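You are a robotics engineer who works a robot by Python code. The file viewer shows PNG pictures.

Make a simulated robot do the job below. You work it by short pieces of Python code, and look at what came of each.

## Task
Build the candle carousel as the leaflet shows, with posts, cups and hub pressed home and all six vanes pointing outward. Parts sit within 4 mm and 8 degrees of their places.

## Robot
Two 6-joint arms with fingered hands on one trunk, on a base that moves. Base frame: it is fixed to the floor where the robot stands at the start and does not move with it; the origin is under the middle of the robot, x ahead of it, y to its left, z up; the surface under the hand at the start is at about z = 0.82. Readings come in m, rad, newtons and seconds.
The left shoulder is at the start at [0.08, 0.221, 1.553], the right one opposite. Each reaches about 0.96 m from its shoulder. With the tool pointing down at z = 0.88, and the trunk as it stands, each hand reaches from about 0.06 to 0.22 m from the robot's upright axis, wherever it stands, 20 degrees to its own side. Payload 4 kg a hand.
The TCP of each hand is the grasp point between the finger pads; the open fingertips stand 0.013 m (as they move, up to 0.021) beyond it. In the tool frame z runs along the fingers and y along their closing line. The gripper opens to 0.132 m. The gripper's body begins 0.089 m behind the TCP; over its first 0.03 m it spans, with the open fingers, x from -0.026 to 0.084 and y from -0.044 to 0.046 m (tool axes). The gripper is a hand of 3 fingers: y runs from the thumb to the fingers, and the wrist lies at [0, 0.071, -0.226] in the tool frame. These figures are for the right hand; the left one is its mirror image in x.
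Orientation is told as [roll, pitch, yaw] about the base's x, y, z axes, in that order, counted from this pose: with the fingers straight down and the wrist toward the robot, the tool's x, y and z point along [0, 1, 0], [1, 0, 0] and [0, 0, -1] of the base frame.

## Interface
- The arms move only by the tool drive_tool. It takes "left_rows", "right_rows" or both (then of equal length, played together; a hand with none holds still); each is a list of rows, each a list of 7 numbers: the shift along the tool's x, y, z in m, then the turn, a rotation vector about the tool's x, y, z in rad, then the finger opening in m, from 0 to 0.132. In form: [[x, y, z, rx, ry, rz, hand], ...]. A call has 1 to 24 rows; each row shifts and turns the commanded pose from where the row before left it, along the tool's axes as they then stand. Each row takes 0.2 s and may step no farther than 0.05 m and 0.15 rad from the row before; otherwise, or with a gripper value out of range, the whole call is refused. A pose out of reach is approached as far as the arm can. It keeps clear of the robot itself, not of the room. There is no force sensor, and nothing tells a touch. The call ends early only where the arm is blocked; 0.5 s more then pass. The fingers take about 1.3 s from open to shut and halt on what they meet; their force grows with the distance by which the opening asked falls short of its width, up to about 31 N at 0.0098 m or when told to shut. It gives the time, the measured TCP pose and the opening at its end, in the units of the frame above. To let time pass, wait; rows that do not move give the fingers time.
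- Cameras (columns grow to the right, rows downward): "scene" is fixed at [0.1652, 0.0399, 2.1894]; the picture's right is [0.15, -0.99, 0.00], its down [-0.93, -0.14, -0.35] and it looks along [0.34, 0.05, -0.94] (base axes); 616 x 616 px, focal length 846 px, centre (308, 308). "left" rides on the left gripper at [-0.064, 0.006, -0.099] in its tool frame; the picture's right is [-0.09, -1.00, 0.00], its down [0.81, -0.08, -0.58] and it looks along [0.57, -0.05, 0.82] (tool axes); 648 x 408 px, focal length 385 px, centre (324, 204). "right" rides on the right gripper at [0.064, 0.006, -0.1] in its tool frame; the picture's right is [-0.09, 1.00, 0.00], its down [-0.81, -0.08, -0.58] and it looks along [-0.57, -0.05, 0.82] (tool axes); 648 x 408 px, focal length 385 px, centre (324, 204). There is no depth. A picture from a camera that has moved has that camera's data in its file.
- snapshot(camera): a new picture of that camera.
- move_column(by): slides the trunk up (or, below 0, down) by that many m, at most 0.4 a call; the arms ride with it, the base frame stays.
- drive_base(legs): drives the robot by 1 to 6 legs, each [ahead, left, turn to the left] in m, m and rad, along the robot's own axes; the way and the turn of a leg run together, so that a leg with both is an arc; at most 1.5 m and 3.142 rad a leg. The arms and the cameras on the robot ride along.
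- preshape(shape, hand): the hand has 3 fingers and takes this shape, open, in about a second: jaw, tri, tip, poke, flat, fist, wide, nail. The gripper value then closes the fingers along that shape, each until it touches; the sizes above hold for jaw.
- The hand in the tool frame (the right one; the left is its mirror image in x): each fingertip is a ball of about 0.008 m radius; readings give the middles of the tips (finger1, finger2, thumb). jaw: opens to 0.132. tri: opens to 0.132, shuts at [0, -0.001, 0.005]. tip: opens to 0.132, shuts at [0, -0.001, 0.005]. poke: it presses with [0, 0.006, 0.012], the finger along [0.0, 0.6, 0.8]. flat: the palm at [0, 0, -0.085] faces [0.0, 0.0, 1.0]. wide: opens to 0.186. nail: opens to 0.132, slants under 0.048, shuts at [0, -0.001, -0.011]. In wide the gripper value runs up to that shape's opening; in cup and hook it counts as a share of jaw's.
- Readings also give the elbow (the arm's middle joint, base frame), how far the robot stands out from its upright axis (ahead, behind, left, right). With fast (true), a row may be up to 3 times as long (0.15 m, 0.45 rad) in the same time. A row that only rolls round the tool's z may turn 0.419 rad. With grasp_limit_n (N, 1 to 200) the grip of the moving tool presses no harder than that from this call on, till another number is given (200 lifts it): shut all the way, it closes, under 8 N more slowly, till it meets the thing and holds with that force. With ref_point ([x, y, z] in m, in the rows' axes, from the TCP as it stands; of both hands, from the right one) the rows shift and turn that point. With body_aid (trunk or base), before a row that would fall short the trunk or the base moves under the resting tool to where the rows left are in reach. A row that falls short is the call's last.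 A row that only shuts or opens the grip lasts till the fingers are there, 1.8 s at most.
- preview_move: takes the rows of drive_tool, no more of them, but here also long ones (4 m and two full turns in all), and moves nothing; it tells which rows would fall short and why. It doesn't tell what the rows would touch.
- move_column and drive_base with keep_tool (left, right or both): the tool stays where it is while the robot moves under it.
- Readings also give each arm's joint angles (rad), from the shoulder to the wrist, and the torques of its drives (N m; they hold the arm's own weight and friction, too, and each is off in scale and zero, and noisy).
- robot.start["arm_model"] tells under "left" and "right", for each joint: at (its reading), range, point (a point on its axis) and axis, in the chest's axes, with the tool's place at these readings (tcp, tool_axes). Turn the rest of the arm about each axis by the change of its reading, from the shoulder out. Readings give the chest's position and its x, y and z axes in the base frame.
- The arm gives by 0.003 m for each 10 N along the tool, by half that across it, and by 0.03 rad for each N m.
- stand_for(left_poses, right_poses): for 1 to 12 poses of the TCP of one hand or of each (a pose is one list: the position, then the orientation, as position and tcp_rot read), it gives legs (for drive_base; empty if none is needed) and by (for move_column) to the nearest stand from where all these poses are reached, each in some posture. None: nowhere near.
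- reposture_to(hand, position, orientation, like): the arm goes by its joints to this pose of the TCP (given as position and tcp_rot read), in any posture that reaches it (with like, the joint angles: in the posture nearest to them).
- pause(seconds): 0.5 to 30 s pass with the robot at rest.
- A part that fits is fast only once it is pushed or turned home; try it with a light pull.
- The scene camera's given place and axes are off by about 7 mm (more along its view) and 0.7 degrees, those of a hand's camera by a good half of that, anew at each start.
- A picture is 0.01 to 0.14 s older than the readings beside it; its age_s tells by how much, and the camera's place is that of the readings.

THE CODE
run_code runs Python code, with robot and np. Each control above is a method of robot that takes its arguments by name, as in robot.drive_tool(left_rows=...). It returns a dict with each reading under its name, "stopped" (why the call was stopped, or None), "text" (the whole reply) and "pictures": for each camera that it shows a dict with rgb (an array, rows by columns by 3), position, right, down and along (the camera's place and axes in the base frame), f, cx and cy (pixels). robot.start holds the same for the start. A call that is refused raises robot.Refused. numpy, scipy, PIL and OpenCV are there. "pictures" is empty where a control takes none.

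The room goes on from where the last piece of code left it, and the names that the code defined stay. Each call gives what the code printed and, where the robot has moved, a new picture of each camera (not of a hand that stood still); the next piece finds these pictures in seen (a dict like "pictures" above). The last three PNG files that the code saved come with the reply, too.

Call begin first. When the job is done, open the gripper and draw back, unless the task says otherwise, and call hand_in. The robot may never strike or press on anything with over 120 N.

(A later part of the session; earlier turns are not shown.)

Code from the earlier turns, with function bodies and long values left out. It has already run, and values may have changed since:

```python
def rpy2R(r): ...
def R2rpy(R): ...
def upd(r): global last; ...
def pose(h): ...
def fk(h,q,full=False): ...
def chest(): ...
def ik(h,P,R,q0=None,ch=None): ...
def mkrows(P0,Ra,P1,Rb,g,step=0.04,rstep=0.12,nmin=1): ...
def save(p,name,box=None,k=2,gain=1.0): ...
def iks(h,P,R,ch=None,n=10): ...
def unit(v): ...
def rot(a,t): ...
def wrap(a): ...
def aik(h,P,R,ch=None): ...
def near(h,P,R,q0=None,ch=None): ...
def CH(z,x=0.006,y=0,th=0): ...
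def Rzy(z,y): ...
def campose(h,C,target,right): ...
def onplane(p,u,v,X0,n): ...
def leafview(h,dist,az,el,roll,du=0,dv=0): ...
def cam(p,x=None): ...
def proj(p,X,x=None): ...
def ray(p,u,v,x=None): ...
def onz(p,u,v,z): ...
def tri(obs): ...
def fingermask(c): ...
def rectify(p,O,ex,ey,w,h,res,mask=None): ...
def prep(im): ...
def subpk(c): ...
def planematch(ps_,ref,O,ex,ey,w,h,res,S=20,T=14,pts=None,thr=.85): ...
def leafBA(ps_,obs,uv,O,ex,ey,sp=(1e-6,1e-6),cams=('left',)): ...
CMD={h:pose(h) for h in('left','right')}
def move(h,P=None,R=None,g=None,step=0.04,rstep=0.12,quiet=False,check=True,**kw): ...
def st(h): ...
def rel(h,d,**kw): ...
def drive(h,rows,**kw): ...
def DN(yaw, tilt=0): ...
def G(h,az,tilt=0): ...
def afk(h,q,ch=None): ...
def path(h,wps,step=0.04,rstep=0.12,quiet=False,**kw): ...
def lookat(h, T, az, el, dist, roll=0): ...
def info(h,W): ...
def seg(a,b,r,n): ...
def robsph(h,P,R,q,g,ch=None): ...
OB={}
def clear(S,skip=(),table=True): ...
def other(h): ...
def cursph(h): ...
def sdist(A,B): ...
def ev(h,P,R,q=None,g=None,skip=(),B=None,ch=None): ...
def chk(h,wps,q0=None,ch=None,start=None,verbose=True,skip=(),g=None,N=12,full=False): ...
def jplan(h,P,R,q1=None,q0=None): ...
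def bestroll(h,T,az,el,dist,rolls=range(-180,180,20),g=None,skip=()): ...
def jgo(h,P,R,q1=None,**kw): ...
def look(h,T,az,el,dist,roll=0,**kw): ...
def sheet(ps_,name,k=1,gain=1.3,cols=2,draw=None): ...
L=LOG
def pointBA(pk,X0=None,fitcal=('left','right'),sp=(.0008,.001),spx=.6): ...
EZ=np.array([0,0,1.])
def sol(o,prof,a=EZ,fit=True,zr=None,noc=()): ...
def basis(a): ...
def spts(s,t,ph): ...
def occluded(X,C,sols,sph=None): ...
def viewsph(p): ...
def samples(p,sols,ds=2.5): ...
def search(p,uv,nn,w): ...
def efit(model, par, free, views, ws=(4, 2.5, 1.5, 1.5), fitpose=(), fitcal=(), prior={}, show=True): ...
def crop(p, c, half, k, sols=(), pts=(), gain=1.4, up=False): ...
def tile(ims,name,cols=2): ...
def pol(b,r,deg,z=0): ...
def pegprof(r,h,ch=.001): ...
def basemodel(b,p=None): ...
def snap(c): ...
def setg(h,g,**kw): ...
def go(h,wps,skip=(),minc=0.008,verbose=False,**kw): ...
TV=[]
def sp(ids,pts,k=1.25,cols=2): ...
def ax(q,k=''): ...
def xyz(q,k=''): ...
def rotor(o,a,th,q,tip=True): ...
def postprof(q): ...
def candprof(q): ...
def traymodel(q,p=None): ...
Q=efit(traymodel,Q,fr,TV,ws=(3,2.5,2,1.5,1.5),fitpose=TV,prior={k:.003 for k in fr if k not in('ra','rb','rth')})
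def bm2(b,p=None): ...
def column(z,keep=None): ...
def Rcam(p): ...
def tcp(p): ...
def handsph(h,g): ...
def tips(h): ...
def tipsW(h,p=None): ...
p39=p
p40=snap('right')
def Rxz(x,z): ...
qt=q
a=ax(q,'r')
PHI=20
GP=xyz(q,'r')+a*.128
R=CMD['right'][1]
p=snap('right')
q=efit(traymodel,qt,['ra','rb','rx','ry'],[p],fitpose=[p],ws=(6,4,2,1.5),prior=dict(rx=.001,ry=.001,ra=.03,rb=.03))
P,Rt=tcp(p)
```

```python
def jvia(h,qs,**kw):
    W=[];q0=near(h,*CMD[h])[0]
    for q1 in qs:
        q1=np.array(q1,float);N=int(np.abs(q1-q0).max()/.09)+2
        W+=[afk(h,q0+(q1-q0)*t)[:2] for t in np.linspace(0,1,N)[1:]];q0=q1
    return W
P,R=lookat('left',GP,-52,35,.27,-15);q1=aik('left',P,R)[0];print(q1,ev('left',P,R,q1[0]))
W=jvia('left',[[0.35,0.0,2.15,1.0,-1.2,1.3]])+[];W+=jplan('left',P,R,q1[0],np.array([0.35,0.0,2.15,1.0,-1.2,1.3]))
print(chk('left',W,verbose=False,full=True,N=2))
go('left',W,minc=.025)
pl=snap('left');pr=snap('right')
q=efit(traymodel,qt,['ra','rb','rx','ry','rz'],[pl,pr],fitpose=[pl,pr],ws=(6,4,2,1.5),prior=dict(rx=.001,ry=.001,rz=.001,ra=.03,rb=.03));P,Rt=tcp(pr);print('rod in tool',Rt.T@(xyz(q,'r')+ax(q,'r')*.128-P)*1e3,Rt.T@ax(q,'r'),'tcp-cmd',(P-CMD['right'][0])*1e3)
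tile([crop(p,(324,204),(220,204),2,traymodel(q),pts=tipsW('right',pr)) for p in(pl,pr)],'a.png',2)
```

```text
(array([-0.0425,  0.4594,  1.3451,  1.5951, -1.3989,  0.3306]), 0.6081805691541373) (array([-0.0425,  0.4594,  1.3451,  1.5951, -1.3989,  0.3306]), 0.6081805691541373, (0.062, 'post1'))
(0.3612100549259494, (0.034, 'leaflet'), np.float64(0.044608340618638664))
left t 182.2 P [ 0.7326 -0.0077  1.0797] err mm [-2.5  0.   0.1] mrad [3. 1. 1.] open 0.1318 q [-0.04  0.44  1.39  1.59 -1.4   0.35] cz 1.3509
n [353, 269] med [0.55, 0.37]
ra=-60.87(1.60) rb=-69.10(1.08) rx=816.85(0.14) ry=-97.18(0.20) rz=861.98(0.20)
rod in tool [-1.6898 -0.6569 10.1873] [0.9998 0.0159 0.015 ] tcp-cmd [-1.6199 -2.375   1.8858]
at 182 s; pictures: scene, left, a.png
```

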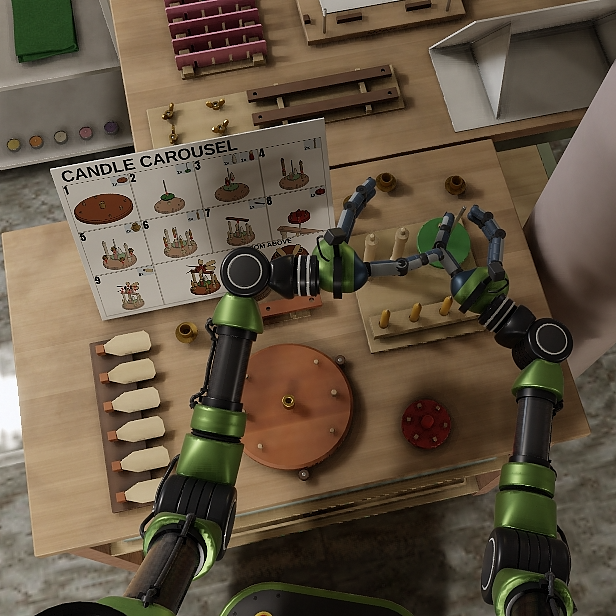

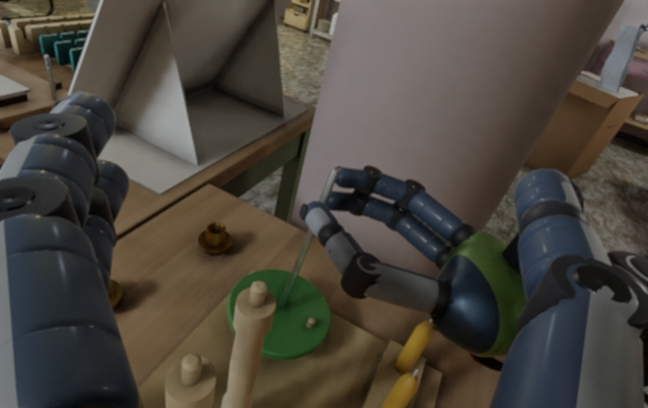

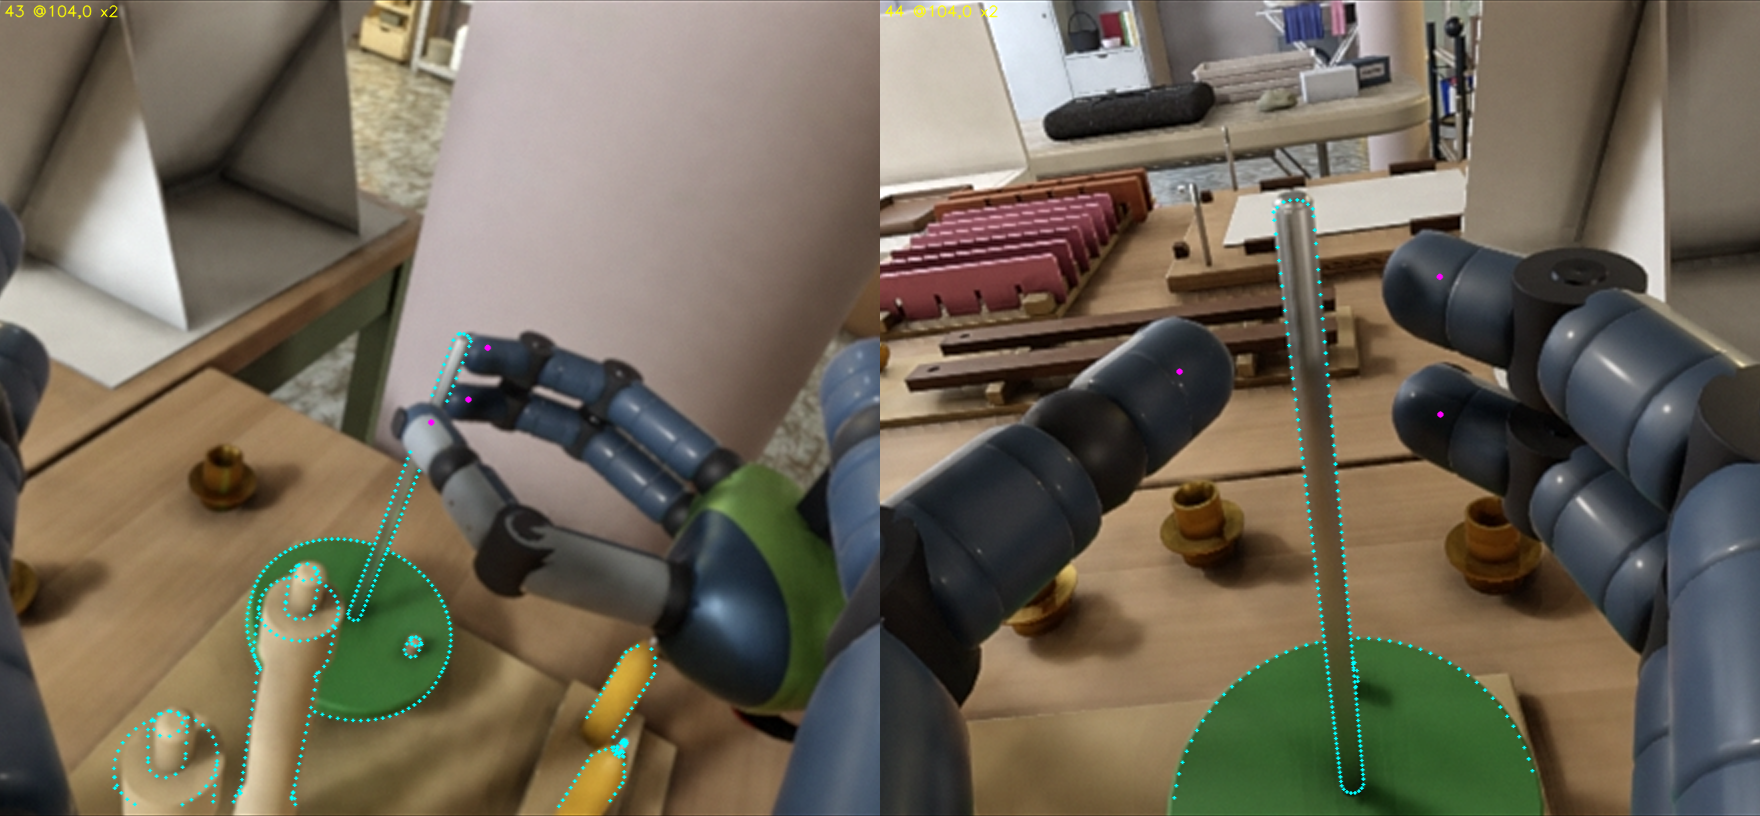

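```python
for p in(pl,pr): p['dp']=np.zeros(6)
q1=dict(q);q1.update(ra=-.066,rb=-.066)
def tm2(q,p):
    qq=dict(q)
    if p['id'] in(39,40,41):
        for k in('x','y','z','a','b'): qq['r'+k]=q['o'+k]
    if p['id']<39:
        for k in('x','y','z','a','b'): qq['r'+k]=q['u'+k]
    return traymodel(qq)
for k in('x','y','z','a','b'): q1['o'+k]=qt['r'+k];q1['u'+k]=Q['r'+k]
q1['dt']=.007
vs=TV+[L[37],p39,p40,L[41],pl,pr]
fr=[a+k for a in'rou' for k in 'xyzab']+['sh','dt','dR','sr','dP','dph','dpr','p1x','p1y','p2x','p2y','pz','H','nh','hr','nr','fr']+['k%d%s'%(i,c) for i in range(4) for c in'xy']
q1=efit(tm2,q1,fr,vs,fitpose=vs,ws=(6,5,3,2,1.5,1.5),prior={k:.004 for k in fr if k[1:] not in('a','b')})
for p in vs[4:]:
    h=p['cam'];P,Rt=tcp(p);print(p['id'],p['dp']*1e3,'tcp-cmd',(P-p[h+'_cmd'][0])*1e3,'tcp-read',(P-p[h+'_pose'][0])*1e3)
P,Rt=tcp(pr);print('rod in tool',Rt.T@(xyz(q1,'r')+ax(q1,'r')*.128-P)*1e3,Rt.T@ax(q1,'r'))
P,Rt=tcp(L[41]);print('41 rod in tool',Rt.T@(xyz(q1,'o')+ax(q1,'o')*.128-P)*1e3)
tile([crop(pl,GP,60,7,traymodel(q1),pts=tipsW('right',pr),gain=1.8),crop(pr,GP,100,4.2,traymodel(q1),pts=tipsW('right',pr))],'a.png',2)
```

```text
n [756, 843, 760, 686, 598, 325, 599, 285, 445, 279] med [0.26, 0.25, 0.29, 0.32, 0.26, 0.32, 0.32, 0.39, 0.47, 0.3]
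rx=815.77(0.35) ry=-95.88(0.31) rz=862.39(0.27) ra=-61.04(1.66) rb=-69.92(1.07) ox=815.65(0.36) oy=-97.09(0.31) oz=861.47(0.31) oa=-72.64(1.78) ob=-66.96(1.10) ux=817.70(0.34) uy=-95.09(0.28) uz=860.98(0.24) ua=-0.52(1.26) ub=-1.53(0.63) sh=153.37(0.26) dt=2.71(0.24) dR=46.77(0.09) sr=2.91(0.01) dP=30.11(0.09) dph=8.34(0.17) dpr=2.86(0.05) p1x=747.99(0.28) p1y=29.22(0.29) p2x=766.28(0.29) p2y=-17.76(0.28) pz=825.05(0.19) H=150.93(0.15) nh=14.25(0.06) hr=10.55(0.02) nr=3.86(0.02) fr=11.05(0.04) k0x=655.99(0.27) k0y=-11.73(0.28) k1x=675.24(0.28) k1y=-61.58(0.27) k2x=694.60(0.28) k2y=-111.27(0.27) k3x=713.88(0.29) k3y=-161.06(0.28)
37 [ 0.5747 -1.3452 -1.8579 -1.5072 -0.8006 -0.8696] tcp-cmd [-0.633  -0.5608 -0.4652] tcp-read [ 1.4327  0.4677 -2.1652]
39 [ 0.6907 -1.2887 -1.9431  2.157  -0.0143 -0.1939] tcp-cmd [ 0.5826 -0.5938 -0.2725] tcp-read [ 1.7176 -0.1817 -0.9725]
40 [-0.1862 -0.9337 -0.9003  0.2192 -1.7285  0.7081] tcp-cmd [ 0.8982 -0.9174 -0.5309] tcp-read [ 1.6563 -0.2736 -1.9309]
41 [ 0.1268  1.0663 -0.753  -4.9236 -1.1198 -0.7032] tcp-cmd [ 0.8994  0.9837 -0.4538] tcp-read [ 2.1975  1.7407 -2.1656]
43 [ 1.181   2.6917 -0.4657  0.4435  0.1363 -0.1788] tcp-cmd [-1.5027  1.8278 -0.0495] tcp-read [ 1.0178  1.8005 -0.1864]
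44 [-0.0564  0.8262  0.1122  0.1887  0.0027  0.3271] tcp-cmd [-1.7883 -0.7229  1.7076] tcp-read [0.0629 1.6256 2.0592]
rod in tool [-1.0156 -0.5578  9.2143] [0.9998 0.016  0.0149]
41 rod in tool [0.645  0.8372 3.1704]
at 182 s; pictures: a.png
```

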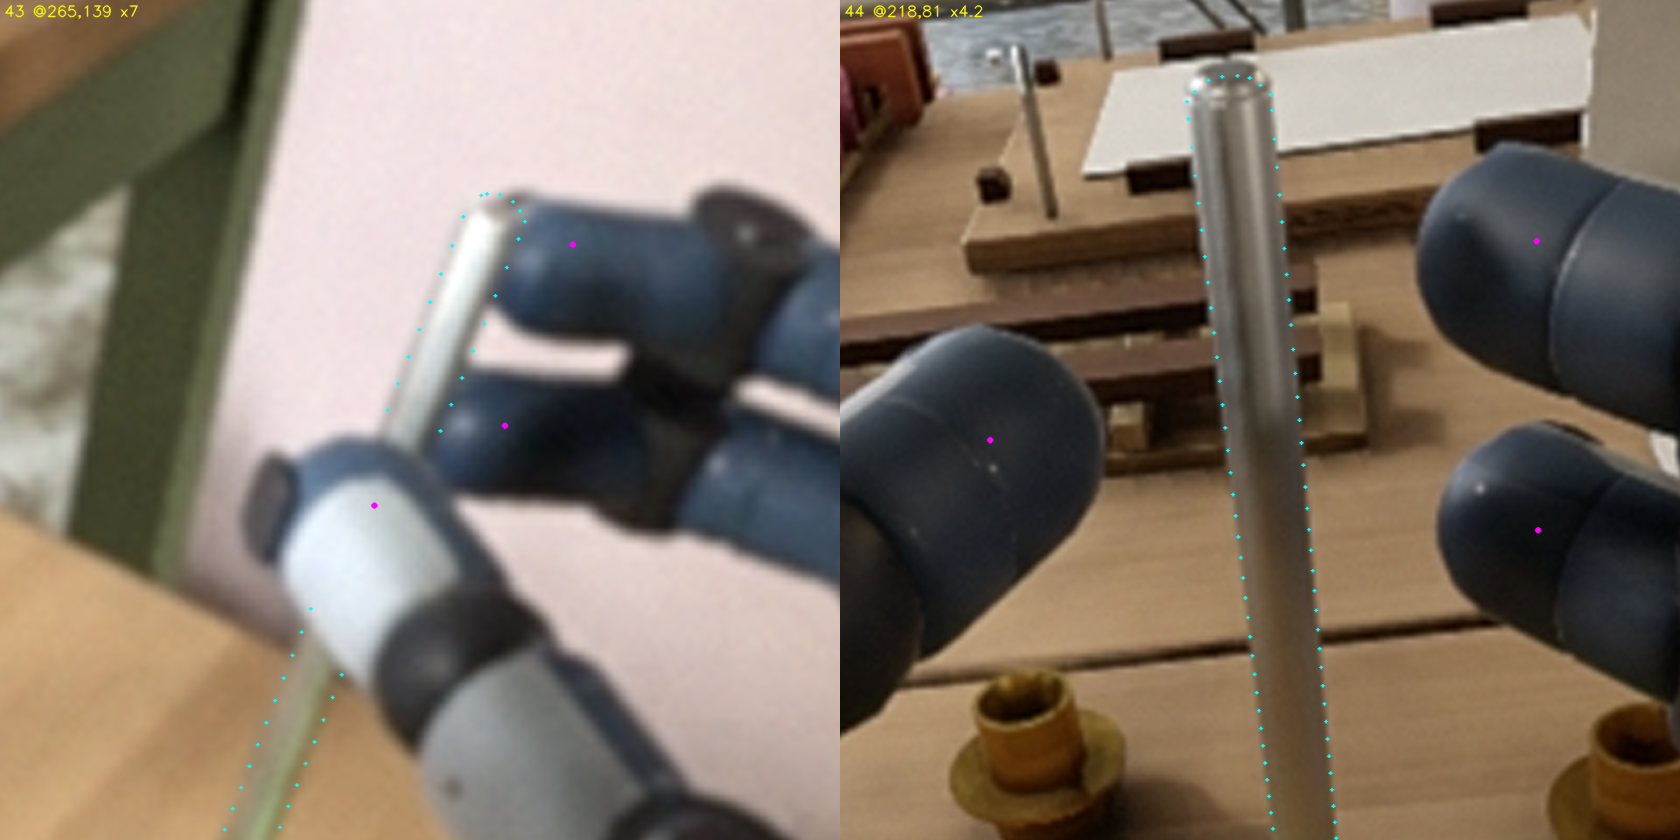

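```python
R=CMD['right'][1]
move('right',CMD['right'][0]+.003*R[:,2]-.0003*R[:,1])
ims=[];seq=[]
for g in(.0145,.011,.0075,.0042):
    setg('right',g);upd(robot.pause(seconds=.5));tips('right');a_,b_=snap('left'),snap('right');seq.append((a_,b_))
    ims+=[crop(a_,(322,200),45,4.5,gain=1.8),crop(b_,(322,165),80,2.5)]
tile(ims[::2]+ims[1::2],'a.png',4)
```

```text
right t 183.3 P [ 0.803  -0.1073  0.9901] err mm [-1.  -0.8  1.6] mrad [-4. -4. -0.] open 0.0234 q [ 0.05  0.44  1.06  1.71 -1.11 -0.16] cz 1.3509
right open 0.0138 tips [[12.5, 15.3, 6.2], [-12.3, 15.7, 6.0], [0.5, -15.4, 4.5]]
right open 0.0112 tips [[11.4, 12.9, 4.7], [-12.0, 12.9, 4.9], [1.0, -13.7, 4.1]]
right open 0.006 tips [[11.7, 11.5, 5.5], [-12.1, 11.5, 5.9], [-0.1, -13.4, 4.7]]
right open 0.0029 tips [[11.5, 10.9, 6.3], [-12.4, 10.5, 6.6], [0.1, -11.6, 3.6]]
at 189 s; pictures: scene, right, a.png
```

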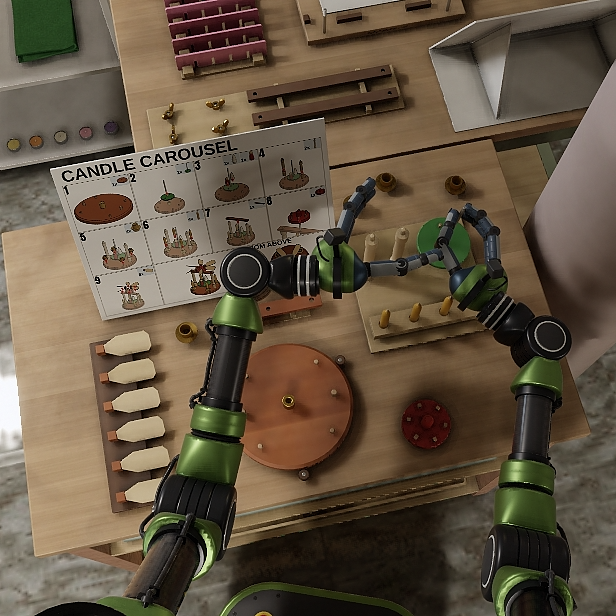

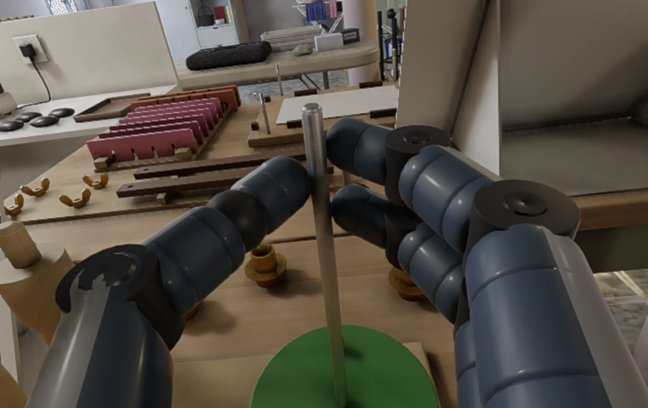

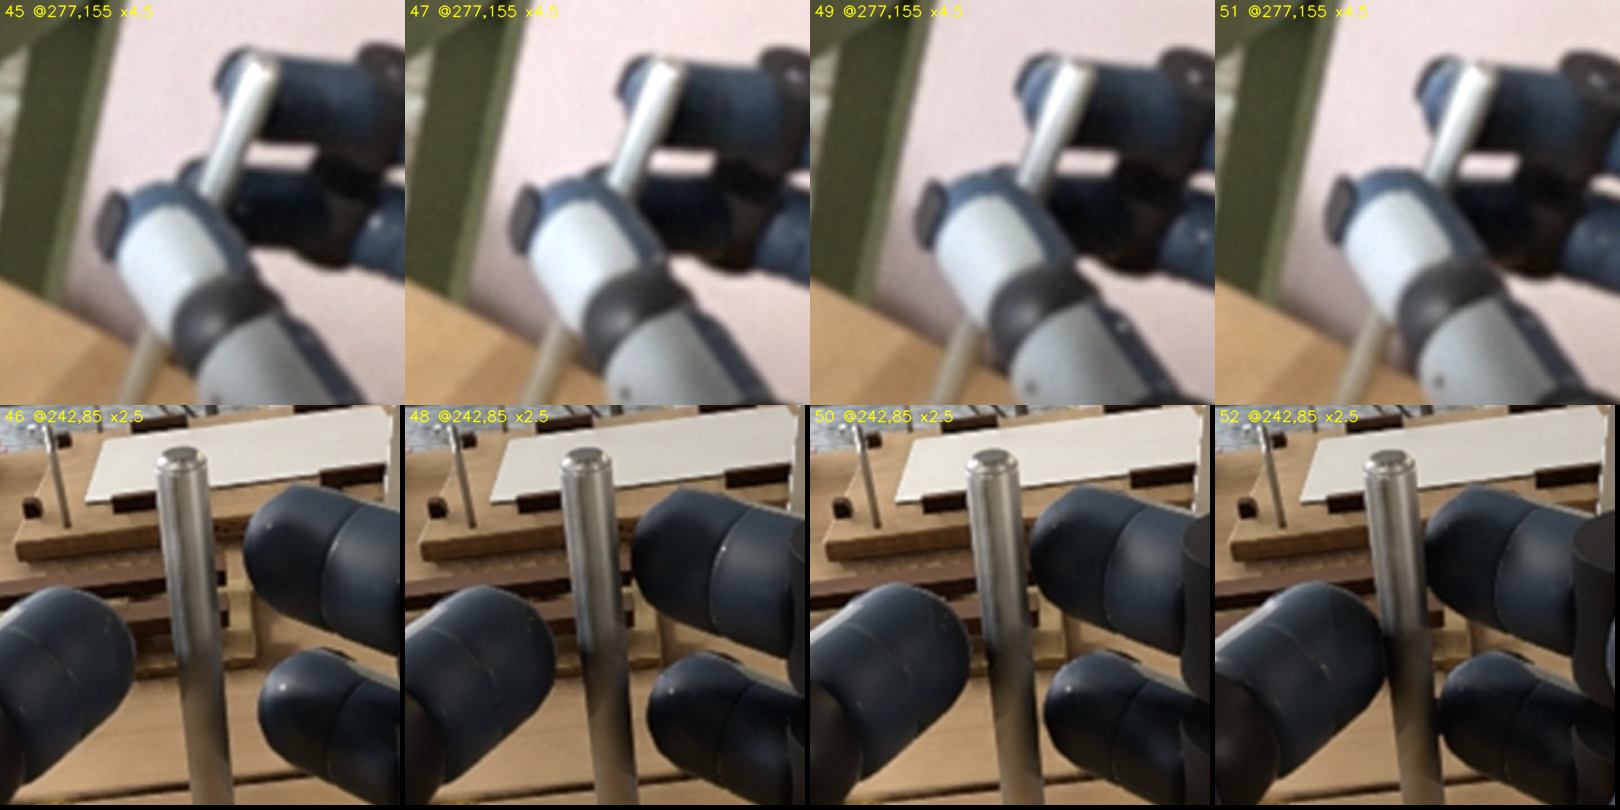

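```python
R=CMD['right'][1]
move('right',CMD['right'][0]+.006*R[:,0],step=.002);upd(robot.pause(seconds=1));tips('right')
a_,b_=snap('left'),snap('right')
tile([crop(x,(310,260),(110,110),3.5,gain=1.8) for x in(seq[-1][0],a_)]+[crop(x,(330,250),(160,160),2.4) for x in(seq[-1][1],b_)],'a.png',2)
```

```text
right t 190.2 P [ 0.8034 -0.1062  0.9965] err mm [-0.1  0.6  2. ] mrad [-4. -4. -0.] open 0.0061 q [ 0.05  0.44  1.09  1.7  -1.11 -0.13] cz 1.3509
right open 0.0061 tips [[12.4, 11.7, 4.8], [-12.4, 10.5, 6.6], [0.3, -12.0, 4.2]]
at 191 s; pictures: scene, right, a.png
```

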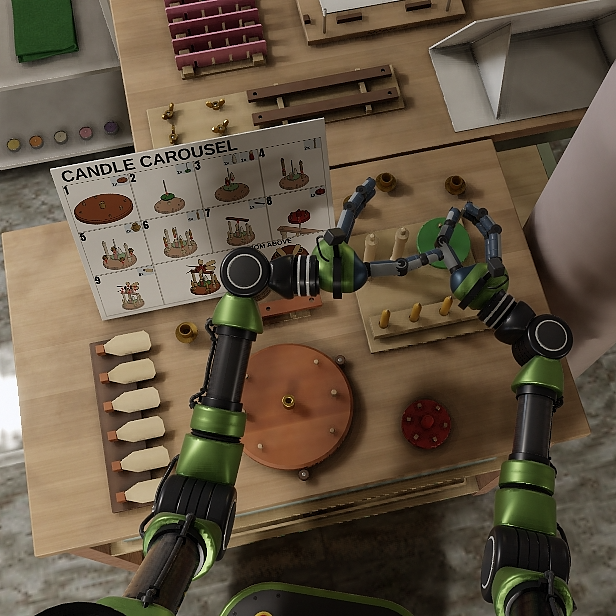

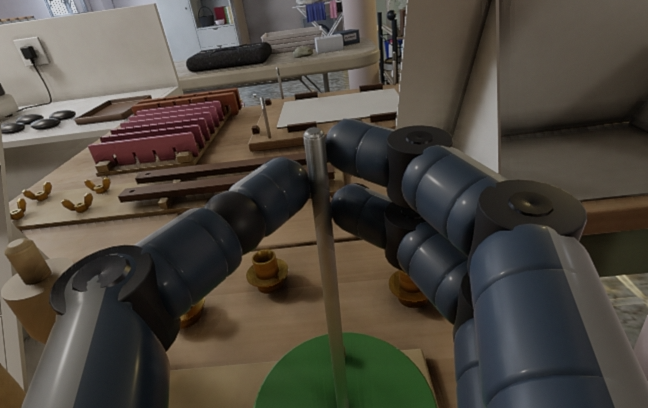

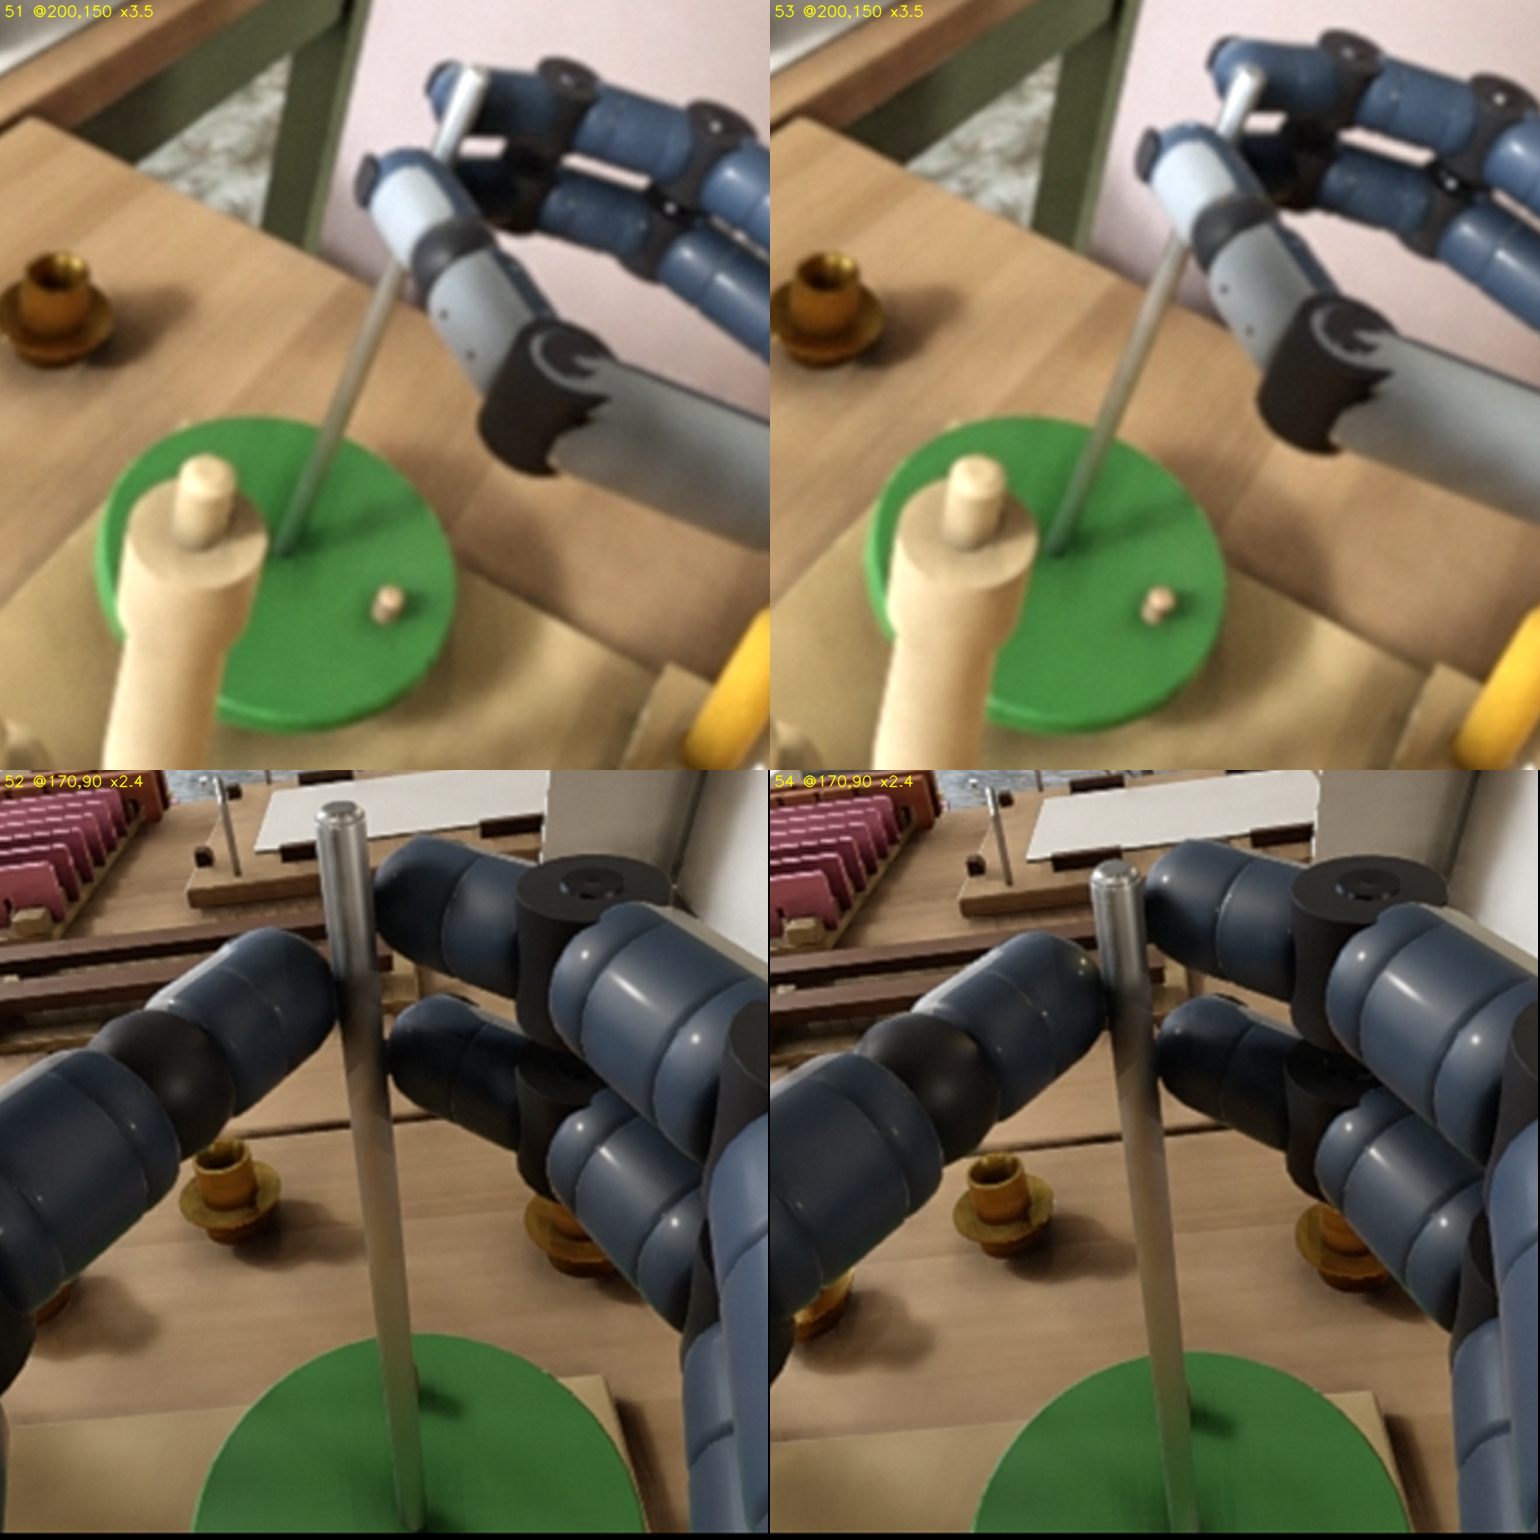

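```python
R=CMD['right'][1]
setg('right',.0145)
move('right',CMD['right'][0]-.010*R[:,0]-.001*R[:,2],step=.005)
ims=[];seq=[]
for g in(.008,.0045,.0012):
    setg('right',g,grasp_limit_n=7);upd(robot.pause(seconds=.5));tips('right');a_,b_=snap('left'),snap('right');seq.append((a_,b_))
    ims+=[crop(a_,(322,200),45,5.5,gain=1.8),crop(b_,(322,165),82.5,3)]
tile(ims[::2]+ims[1::2],'a.png',3)
```

```text
right t 192.7 P [ 0.8038 -0.108   0.9865] err mm [ 0.5 -1.5  2. ] mrad [-4. -4. -0.] open 0.0162 q [ 0.05  0.44  1.05  1.71 -1.11 -0.17] cz 1.3509
right open 0.0066 tips [[11.6, 9.1, 4.3], [-11.7, 9.0, 4.7], [-0.6, -12.2, 2.4]]
right open 0.0048 tips [[11.6, 9.1, 4.3], [-12.1, 7.9, 5.3], [0.9, -10.8, 3.2]]
right open 0.0048 tips [[12.2, 8.2, 5.7], [-12.1, 7.9, 5.3], [0.9, -10.8, 3.2]]
at 197 s; pictures: scene, right, a.png
```

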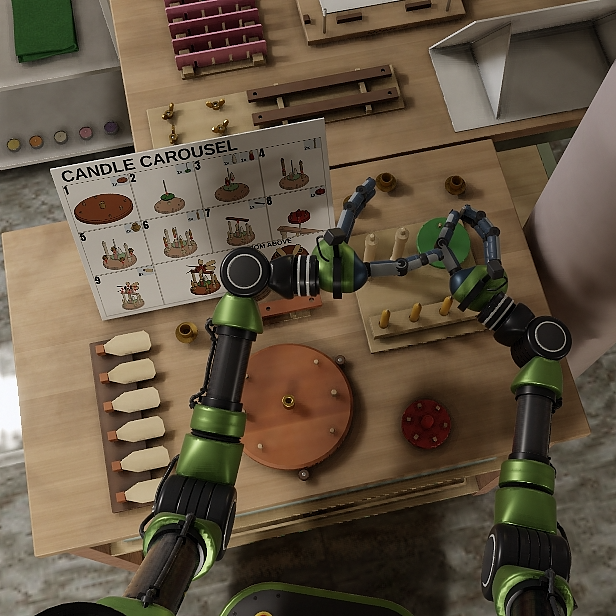

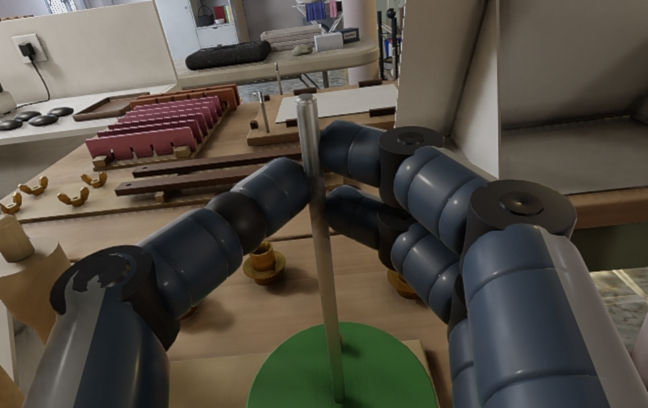

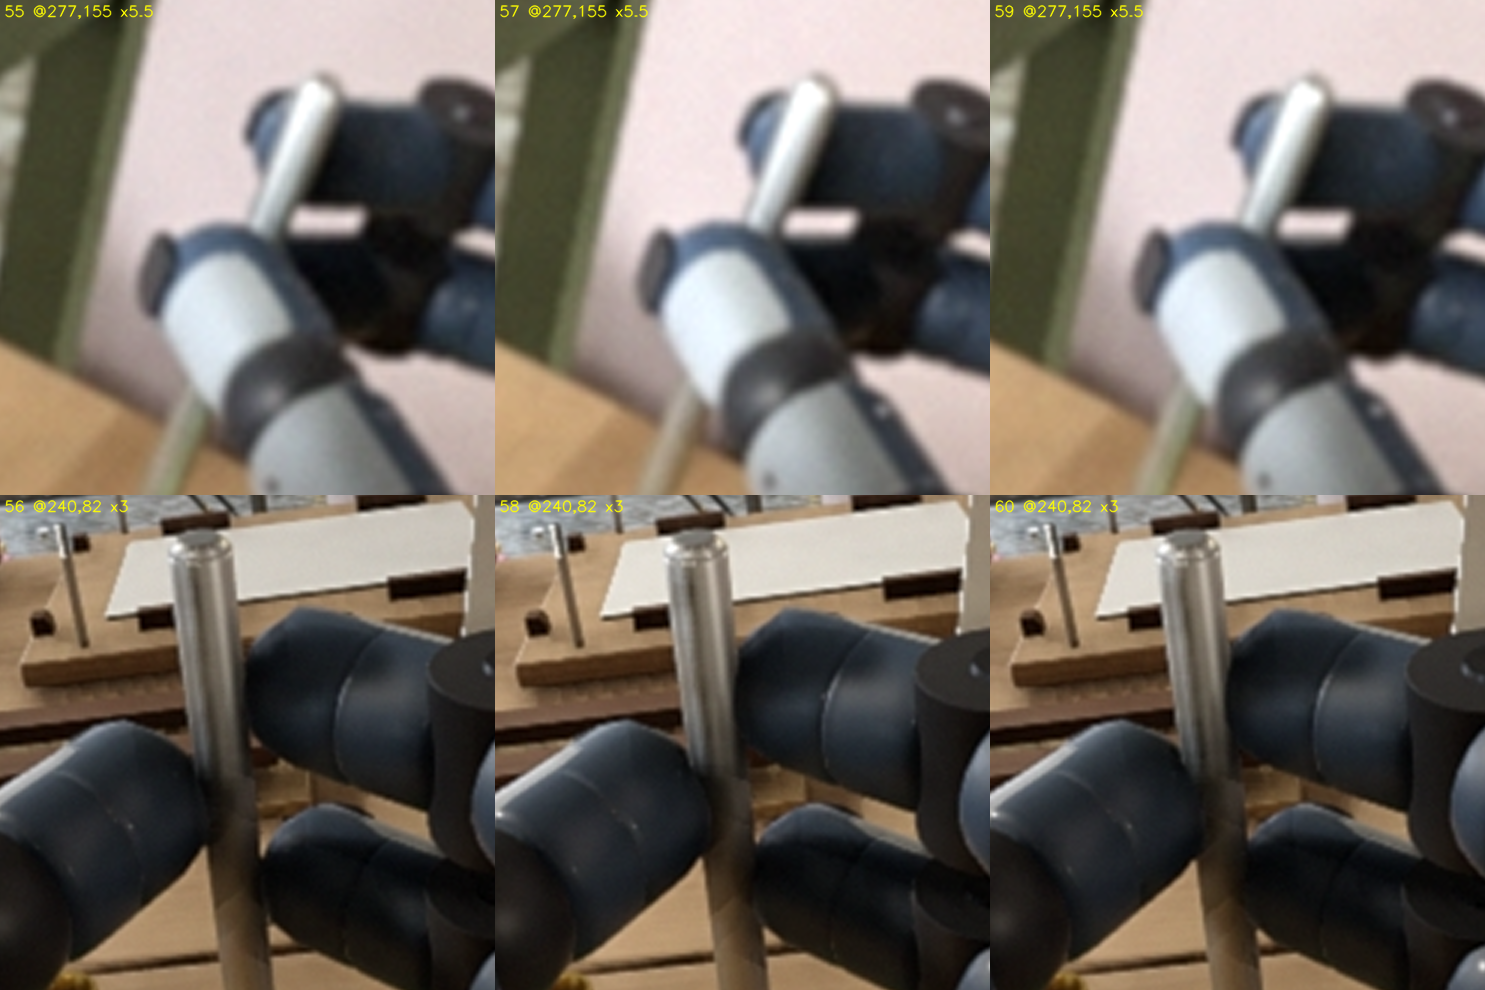

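```python
R=CMD['right'][1]
move('right',CMD['right'][0]+.006*R[:,0],step=.002);upd(robot.pause(seconds=2));tips('right')
a_,b_=snap('left'),snap('right')
tile([crop(x,(310,260),(110,110),3.5,gain=1.8) for x in(seq[-1][0],a_)]+[crop(x,(330,250),(160,160),2.4) for x in(seq[-1][1],b_)],'a.png',2)
```

```text
right t 198.5 P [ 0.8027 -0.1083  0.9927] err mm [-0.2 -1.4  2.3] mrad [-3. -2. -3.] open 0.0048 q [ 0.05  0.44  1.08  1.7  -1.11 -0.15] cz 1.3509
right open 0.0048 tips [[12.2, 8.2, 5.7], [-12.1, 7.9, 5.3], [0.9, -10.8, 3.2]]
at 200 s; pictures: scene, right, a.png
```

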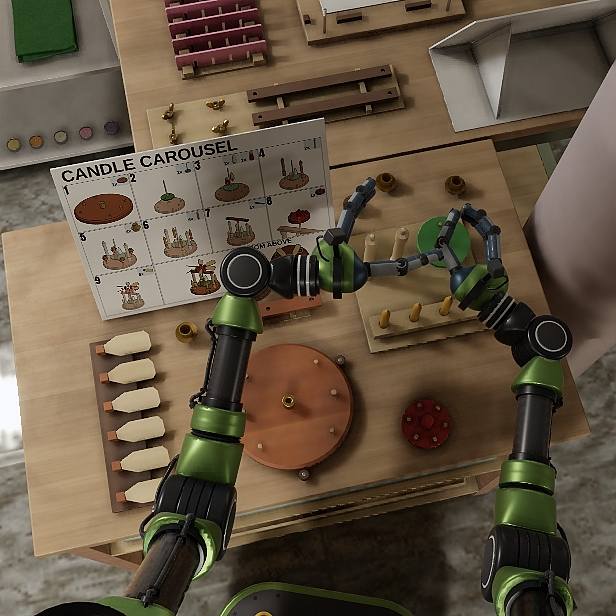

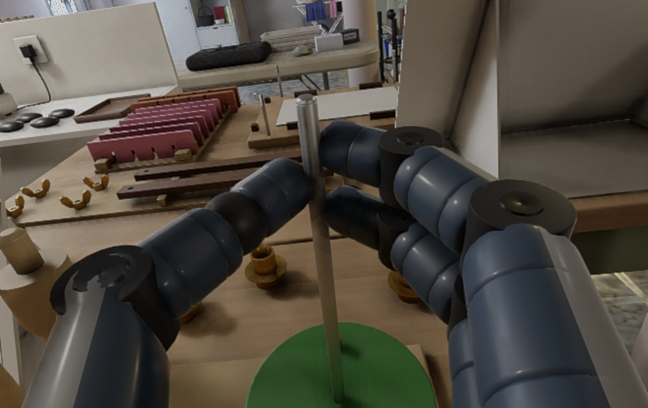

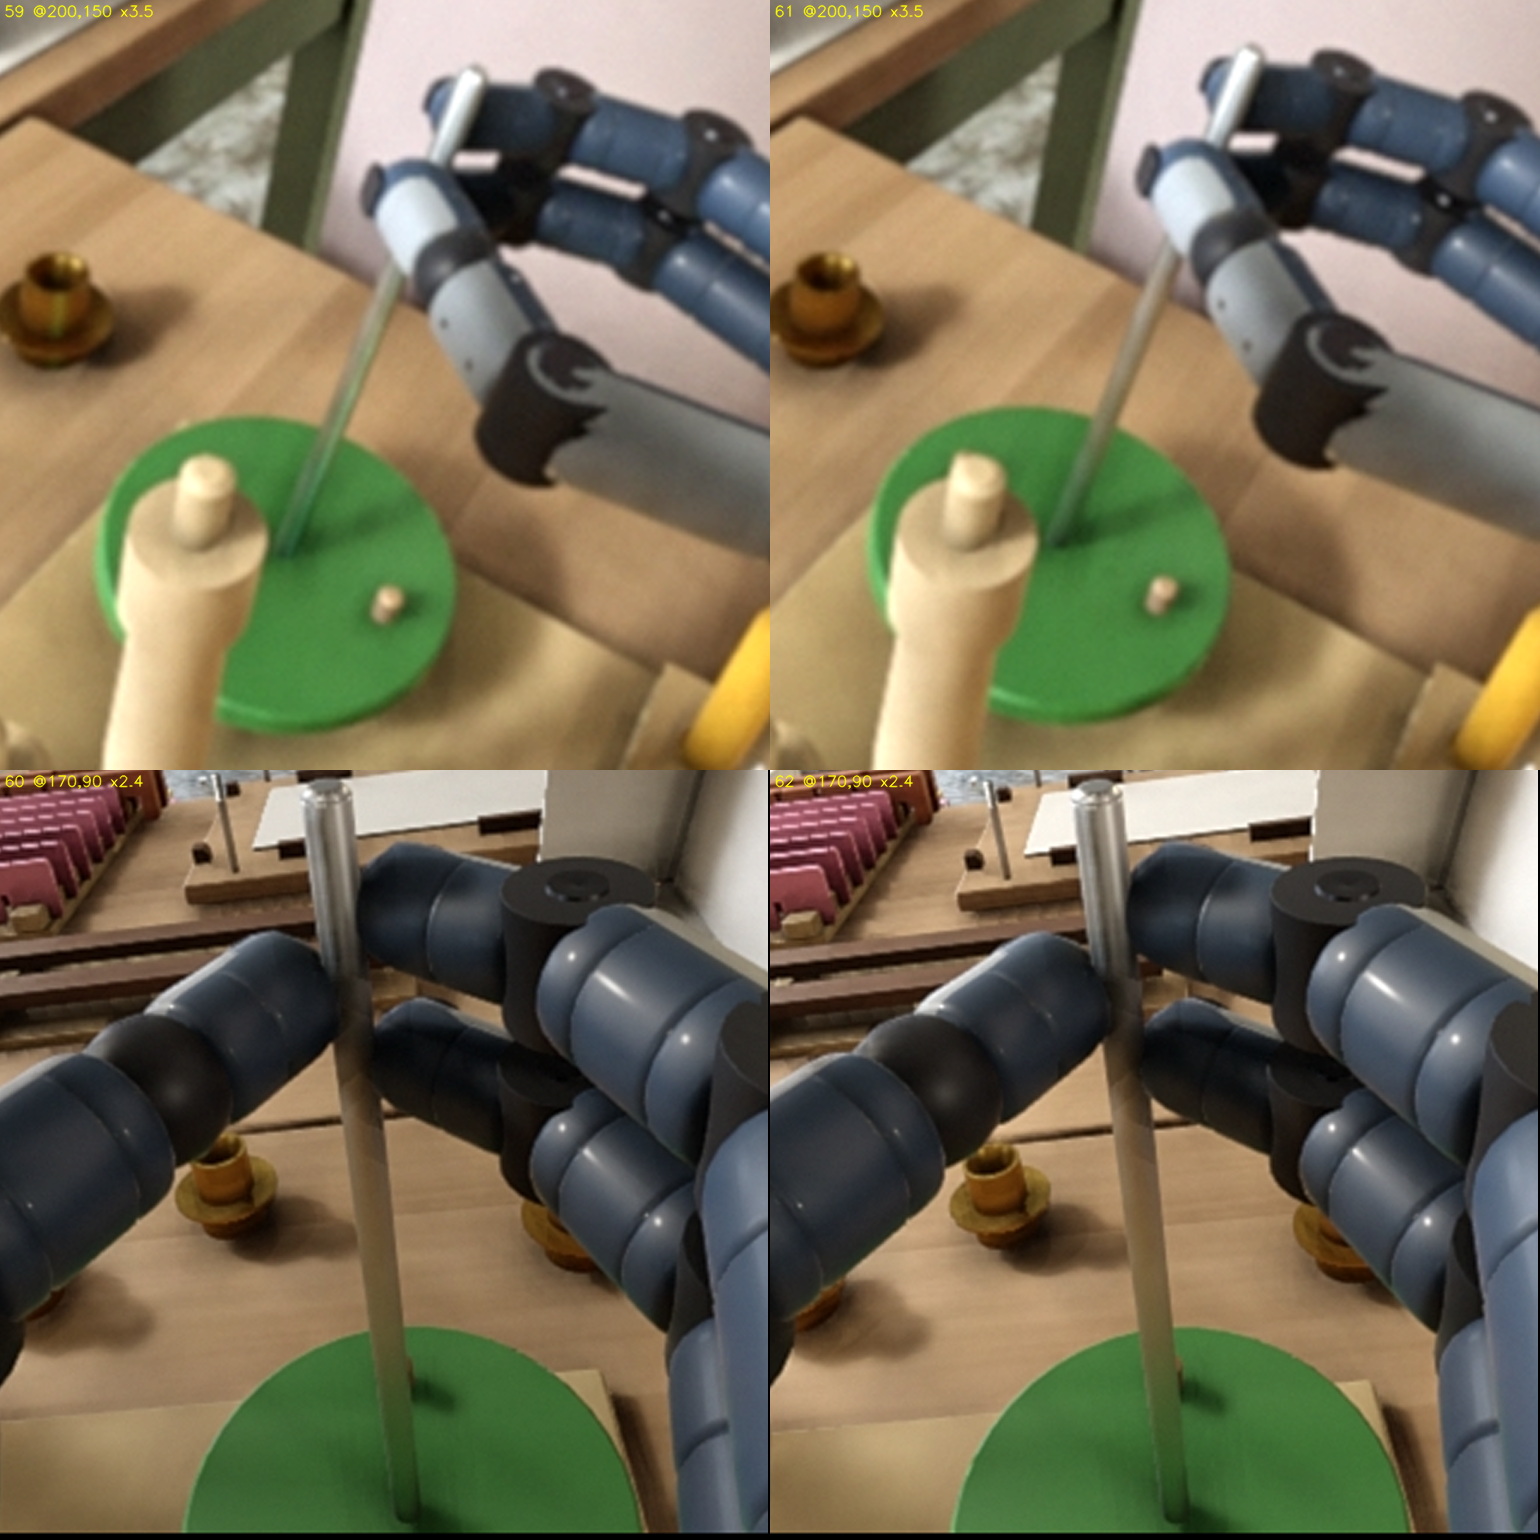

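```python
def about(h,piv,dR,d=(0,0,0)):
    P,R=CMD[h];return np.array(piv)+dR@(P-piv)+np.array(d),dR@R
def align(a,b=EZ):
    a=unit(a);c=np.cross(a,b);s=np.linalg.norm(c);return np.eye(3) if s<1e-9 else rot(c,np.arctan2(s,a@b))
Q['dt']=.007
a=unit([-.066,-.064,1]);piv=np.array([.818,-.0955,.838])
P,R=about('right',piv,align(a),(0,0,.002))
move('right',P,R,step=.004,rstep=.02);upd(robot.pause(seconds=5));tips('right')
a2_,b2_=snap('left'),snap('right')
tile([crop(x,(310,260),(110,110),3.5,gain=1.8) for x in(a_,a2_)]+[crop(x,(330,250),(160,160),2.4) for x in(b_,b2_)],'a.png',2)
```

```text
right t 201.9 P [ 0.8128 -0.0983  0.9964] err mm [-0.1 -1.1  2.9] mrad [-2. -0. -3.] open 0.0048 q [ 0.04  0.46  1.13  1.57 -1.08 -0.  ] cz 1.3509
right open 0.005 tips [[12.2, 8.2, 5.7], [-11.7, 7.1, 3.4], [0.1, -11.3, 3.6]]
at 207 s; pictures: scene, right, a.png
```

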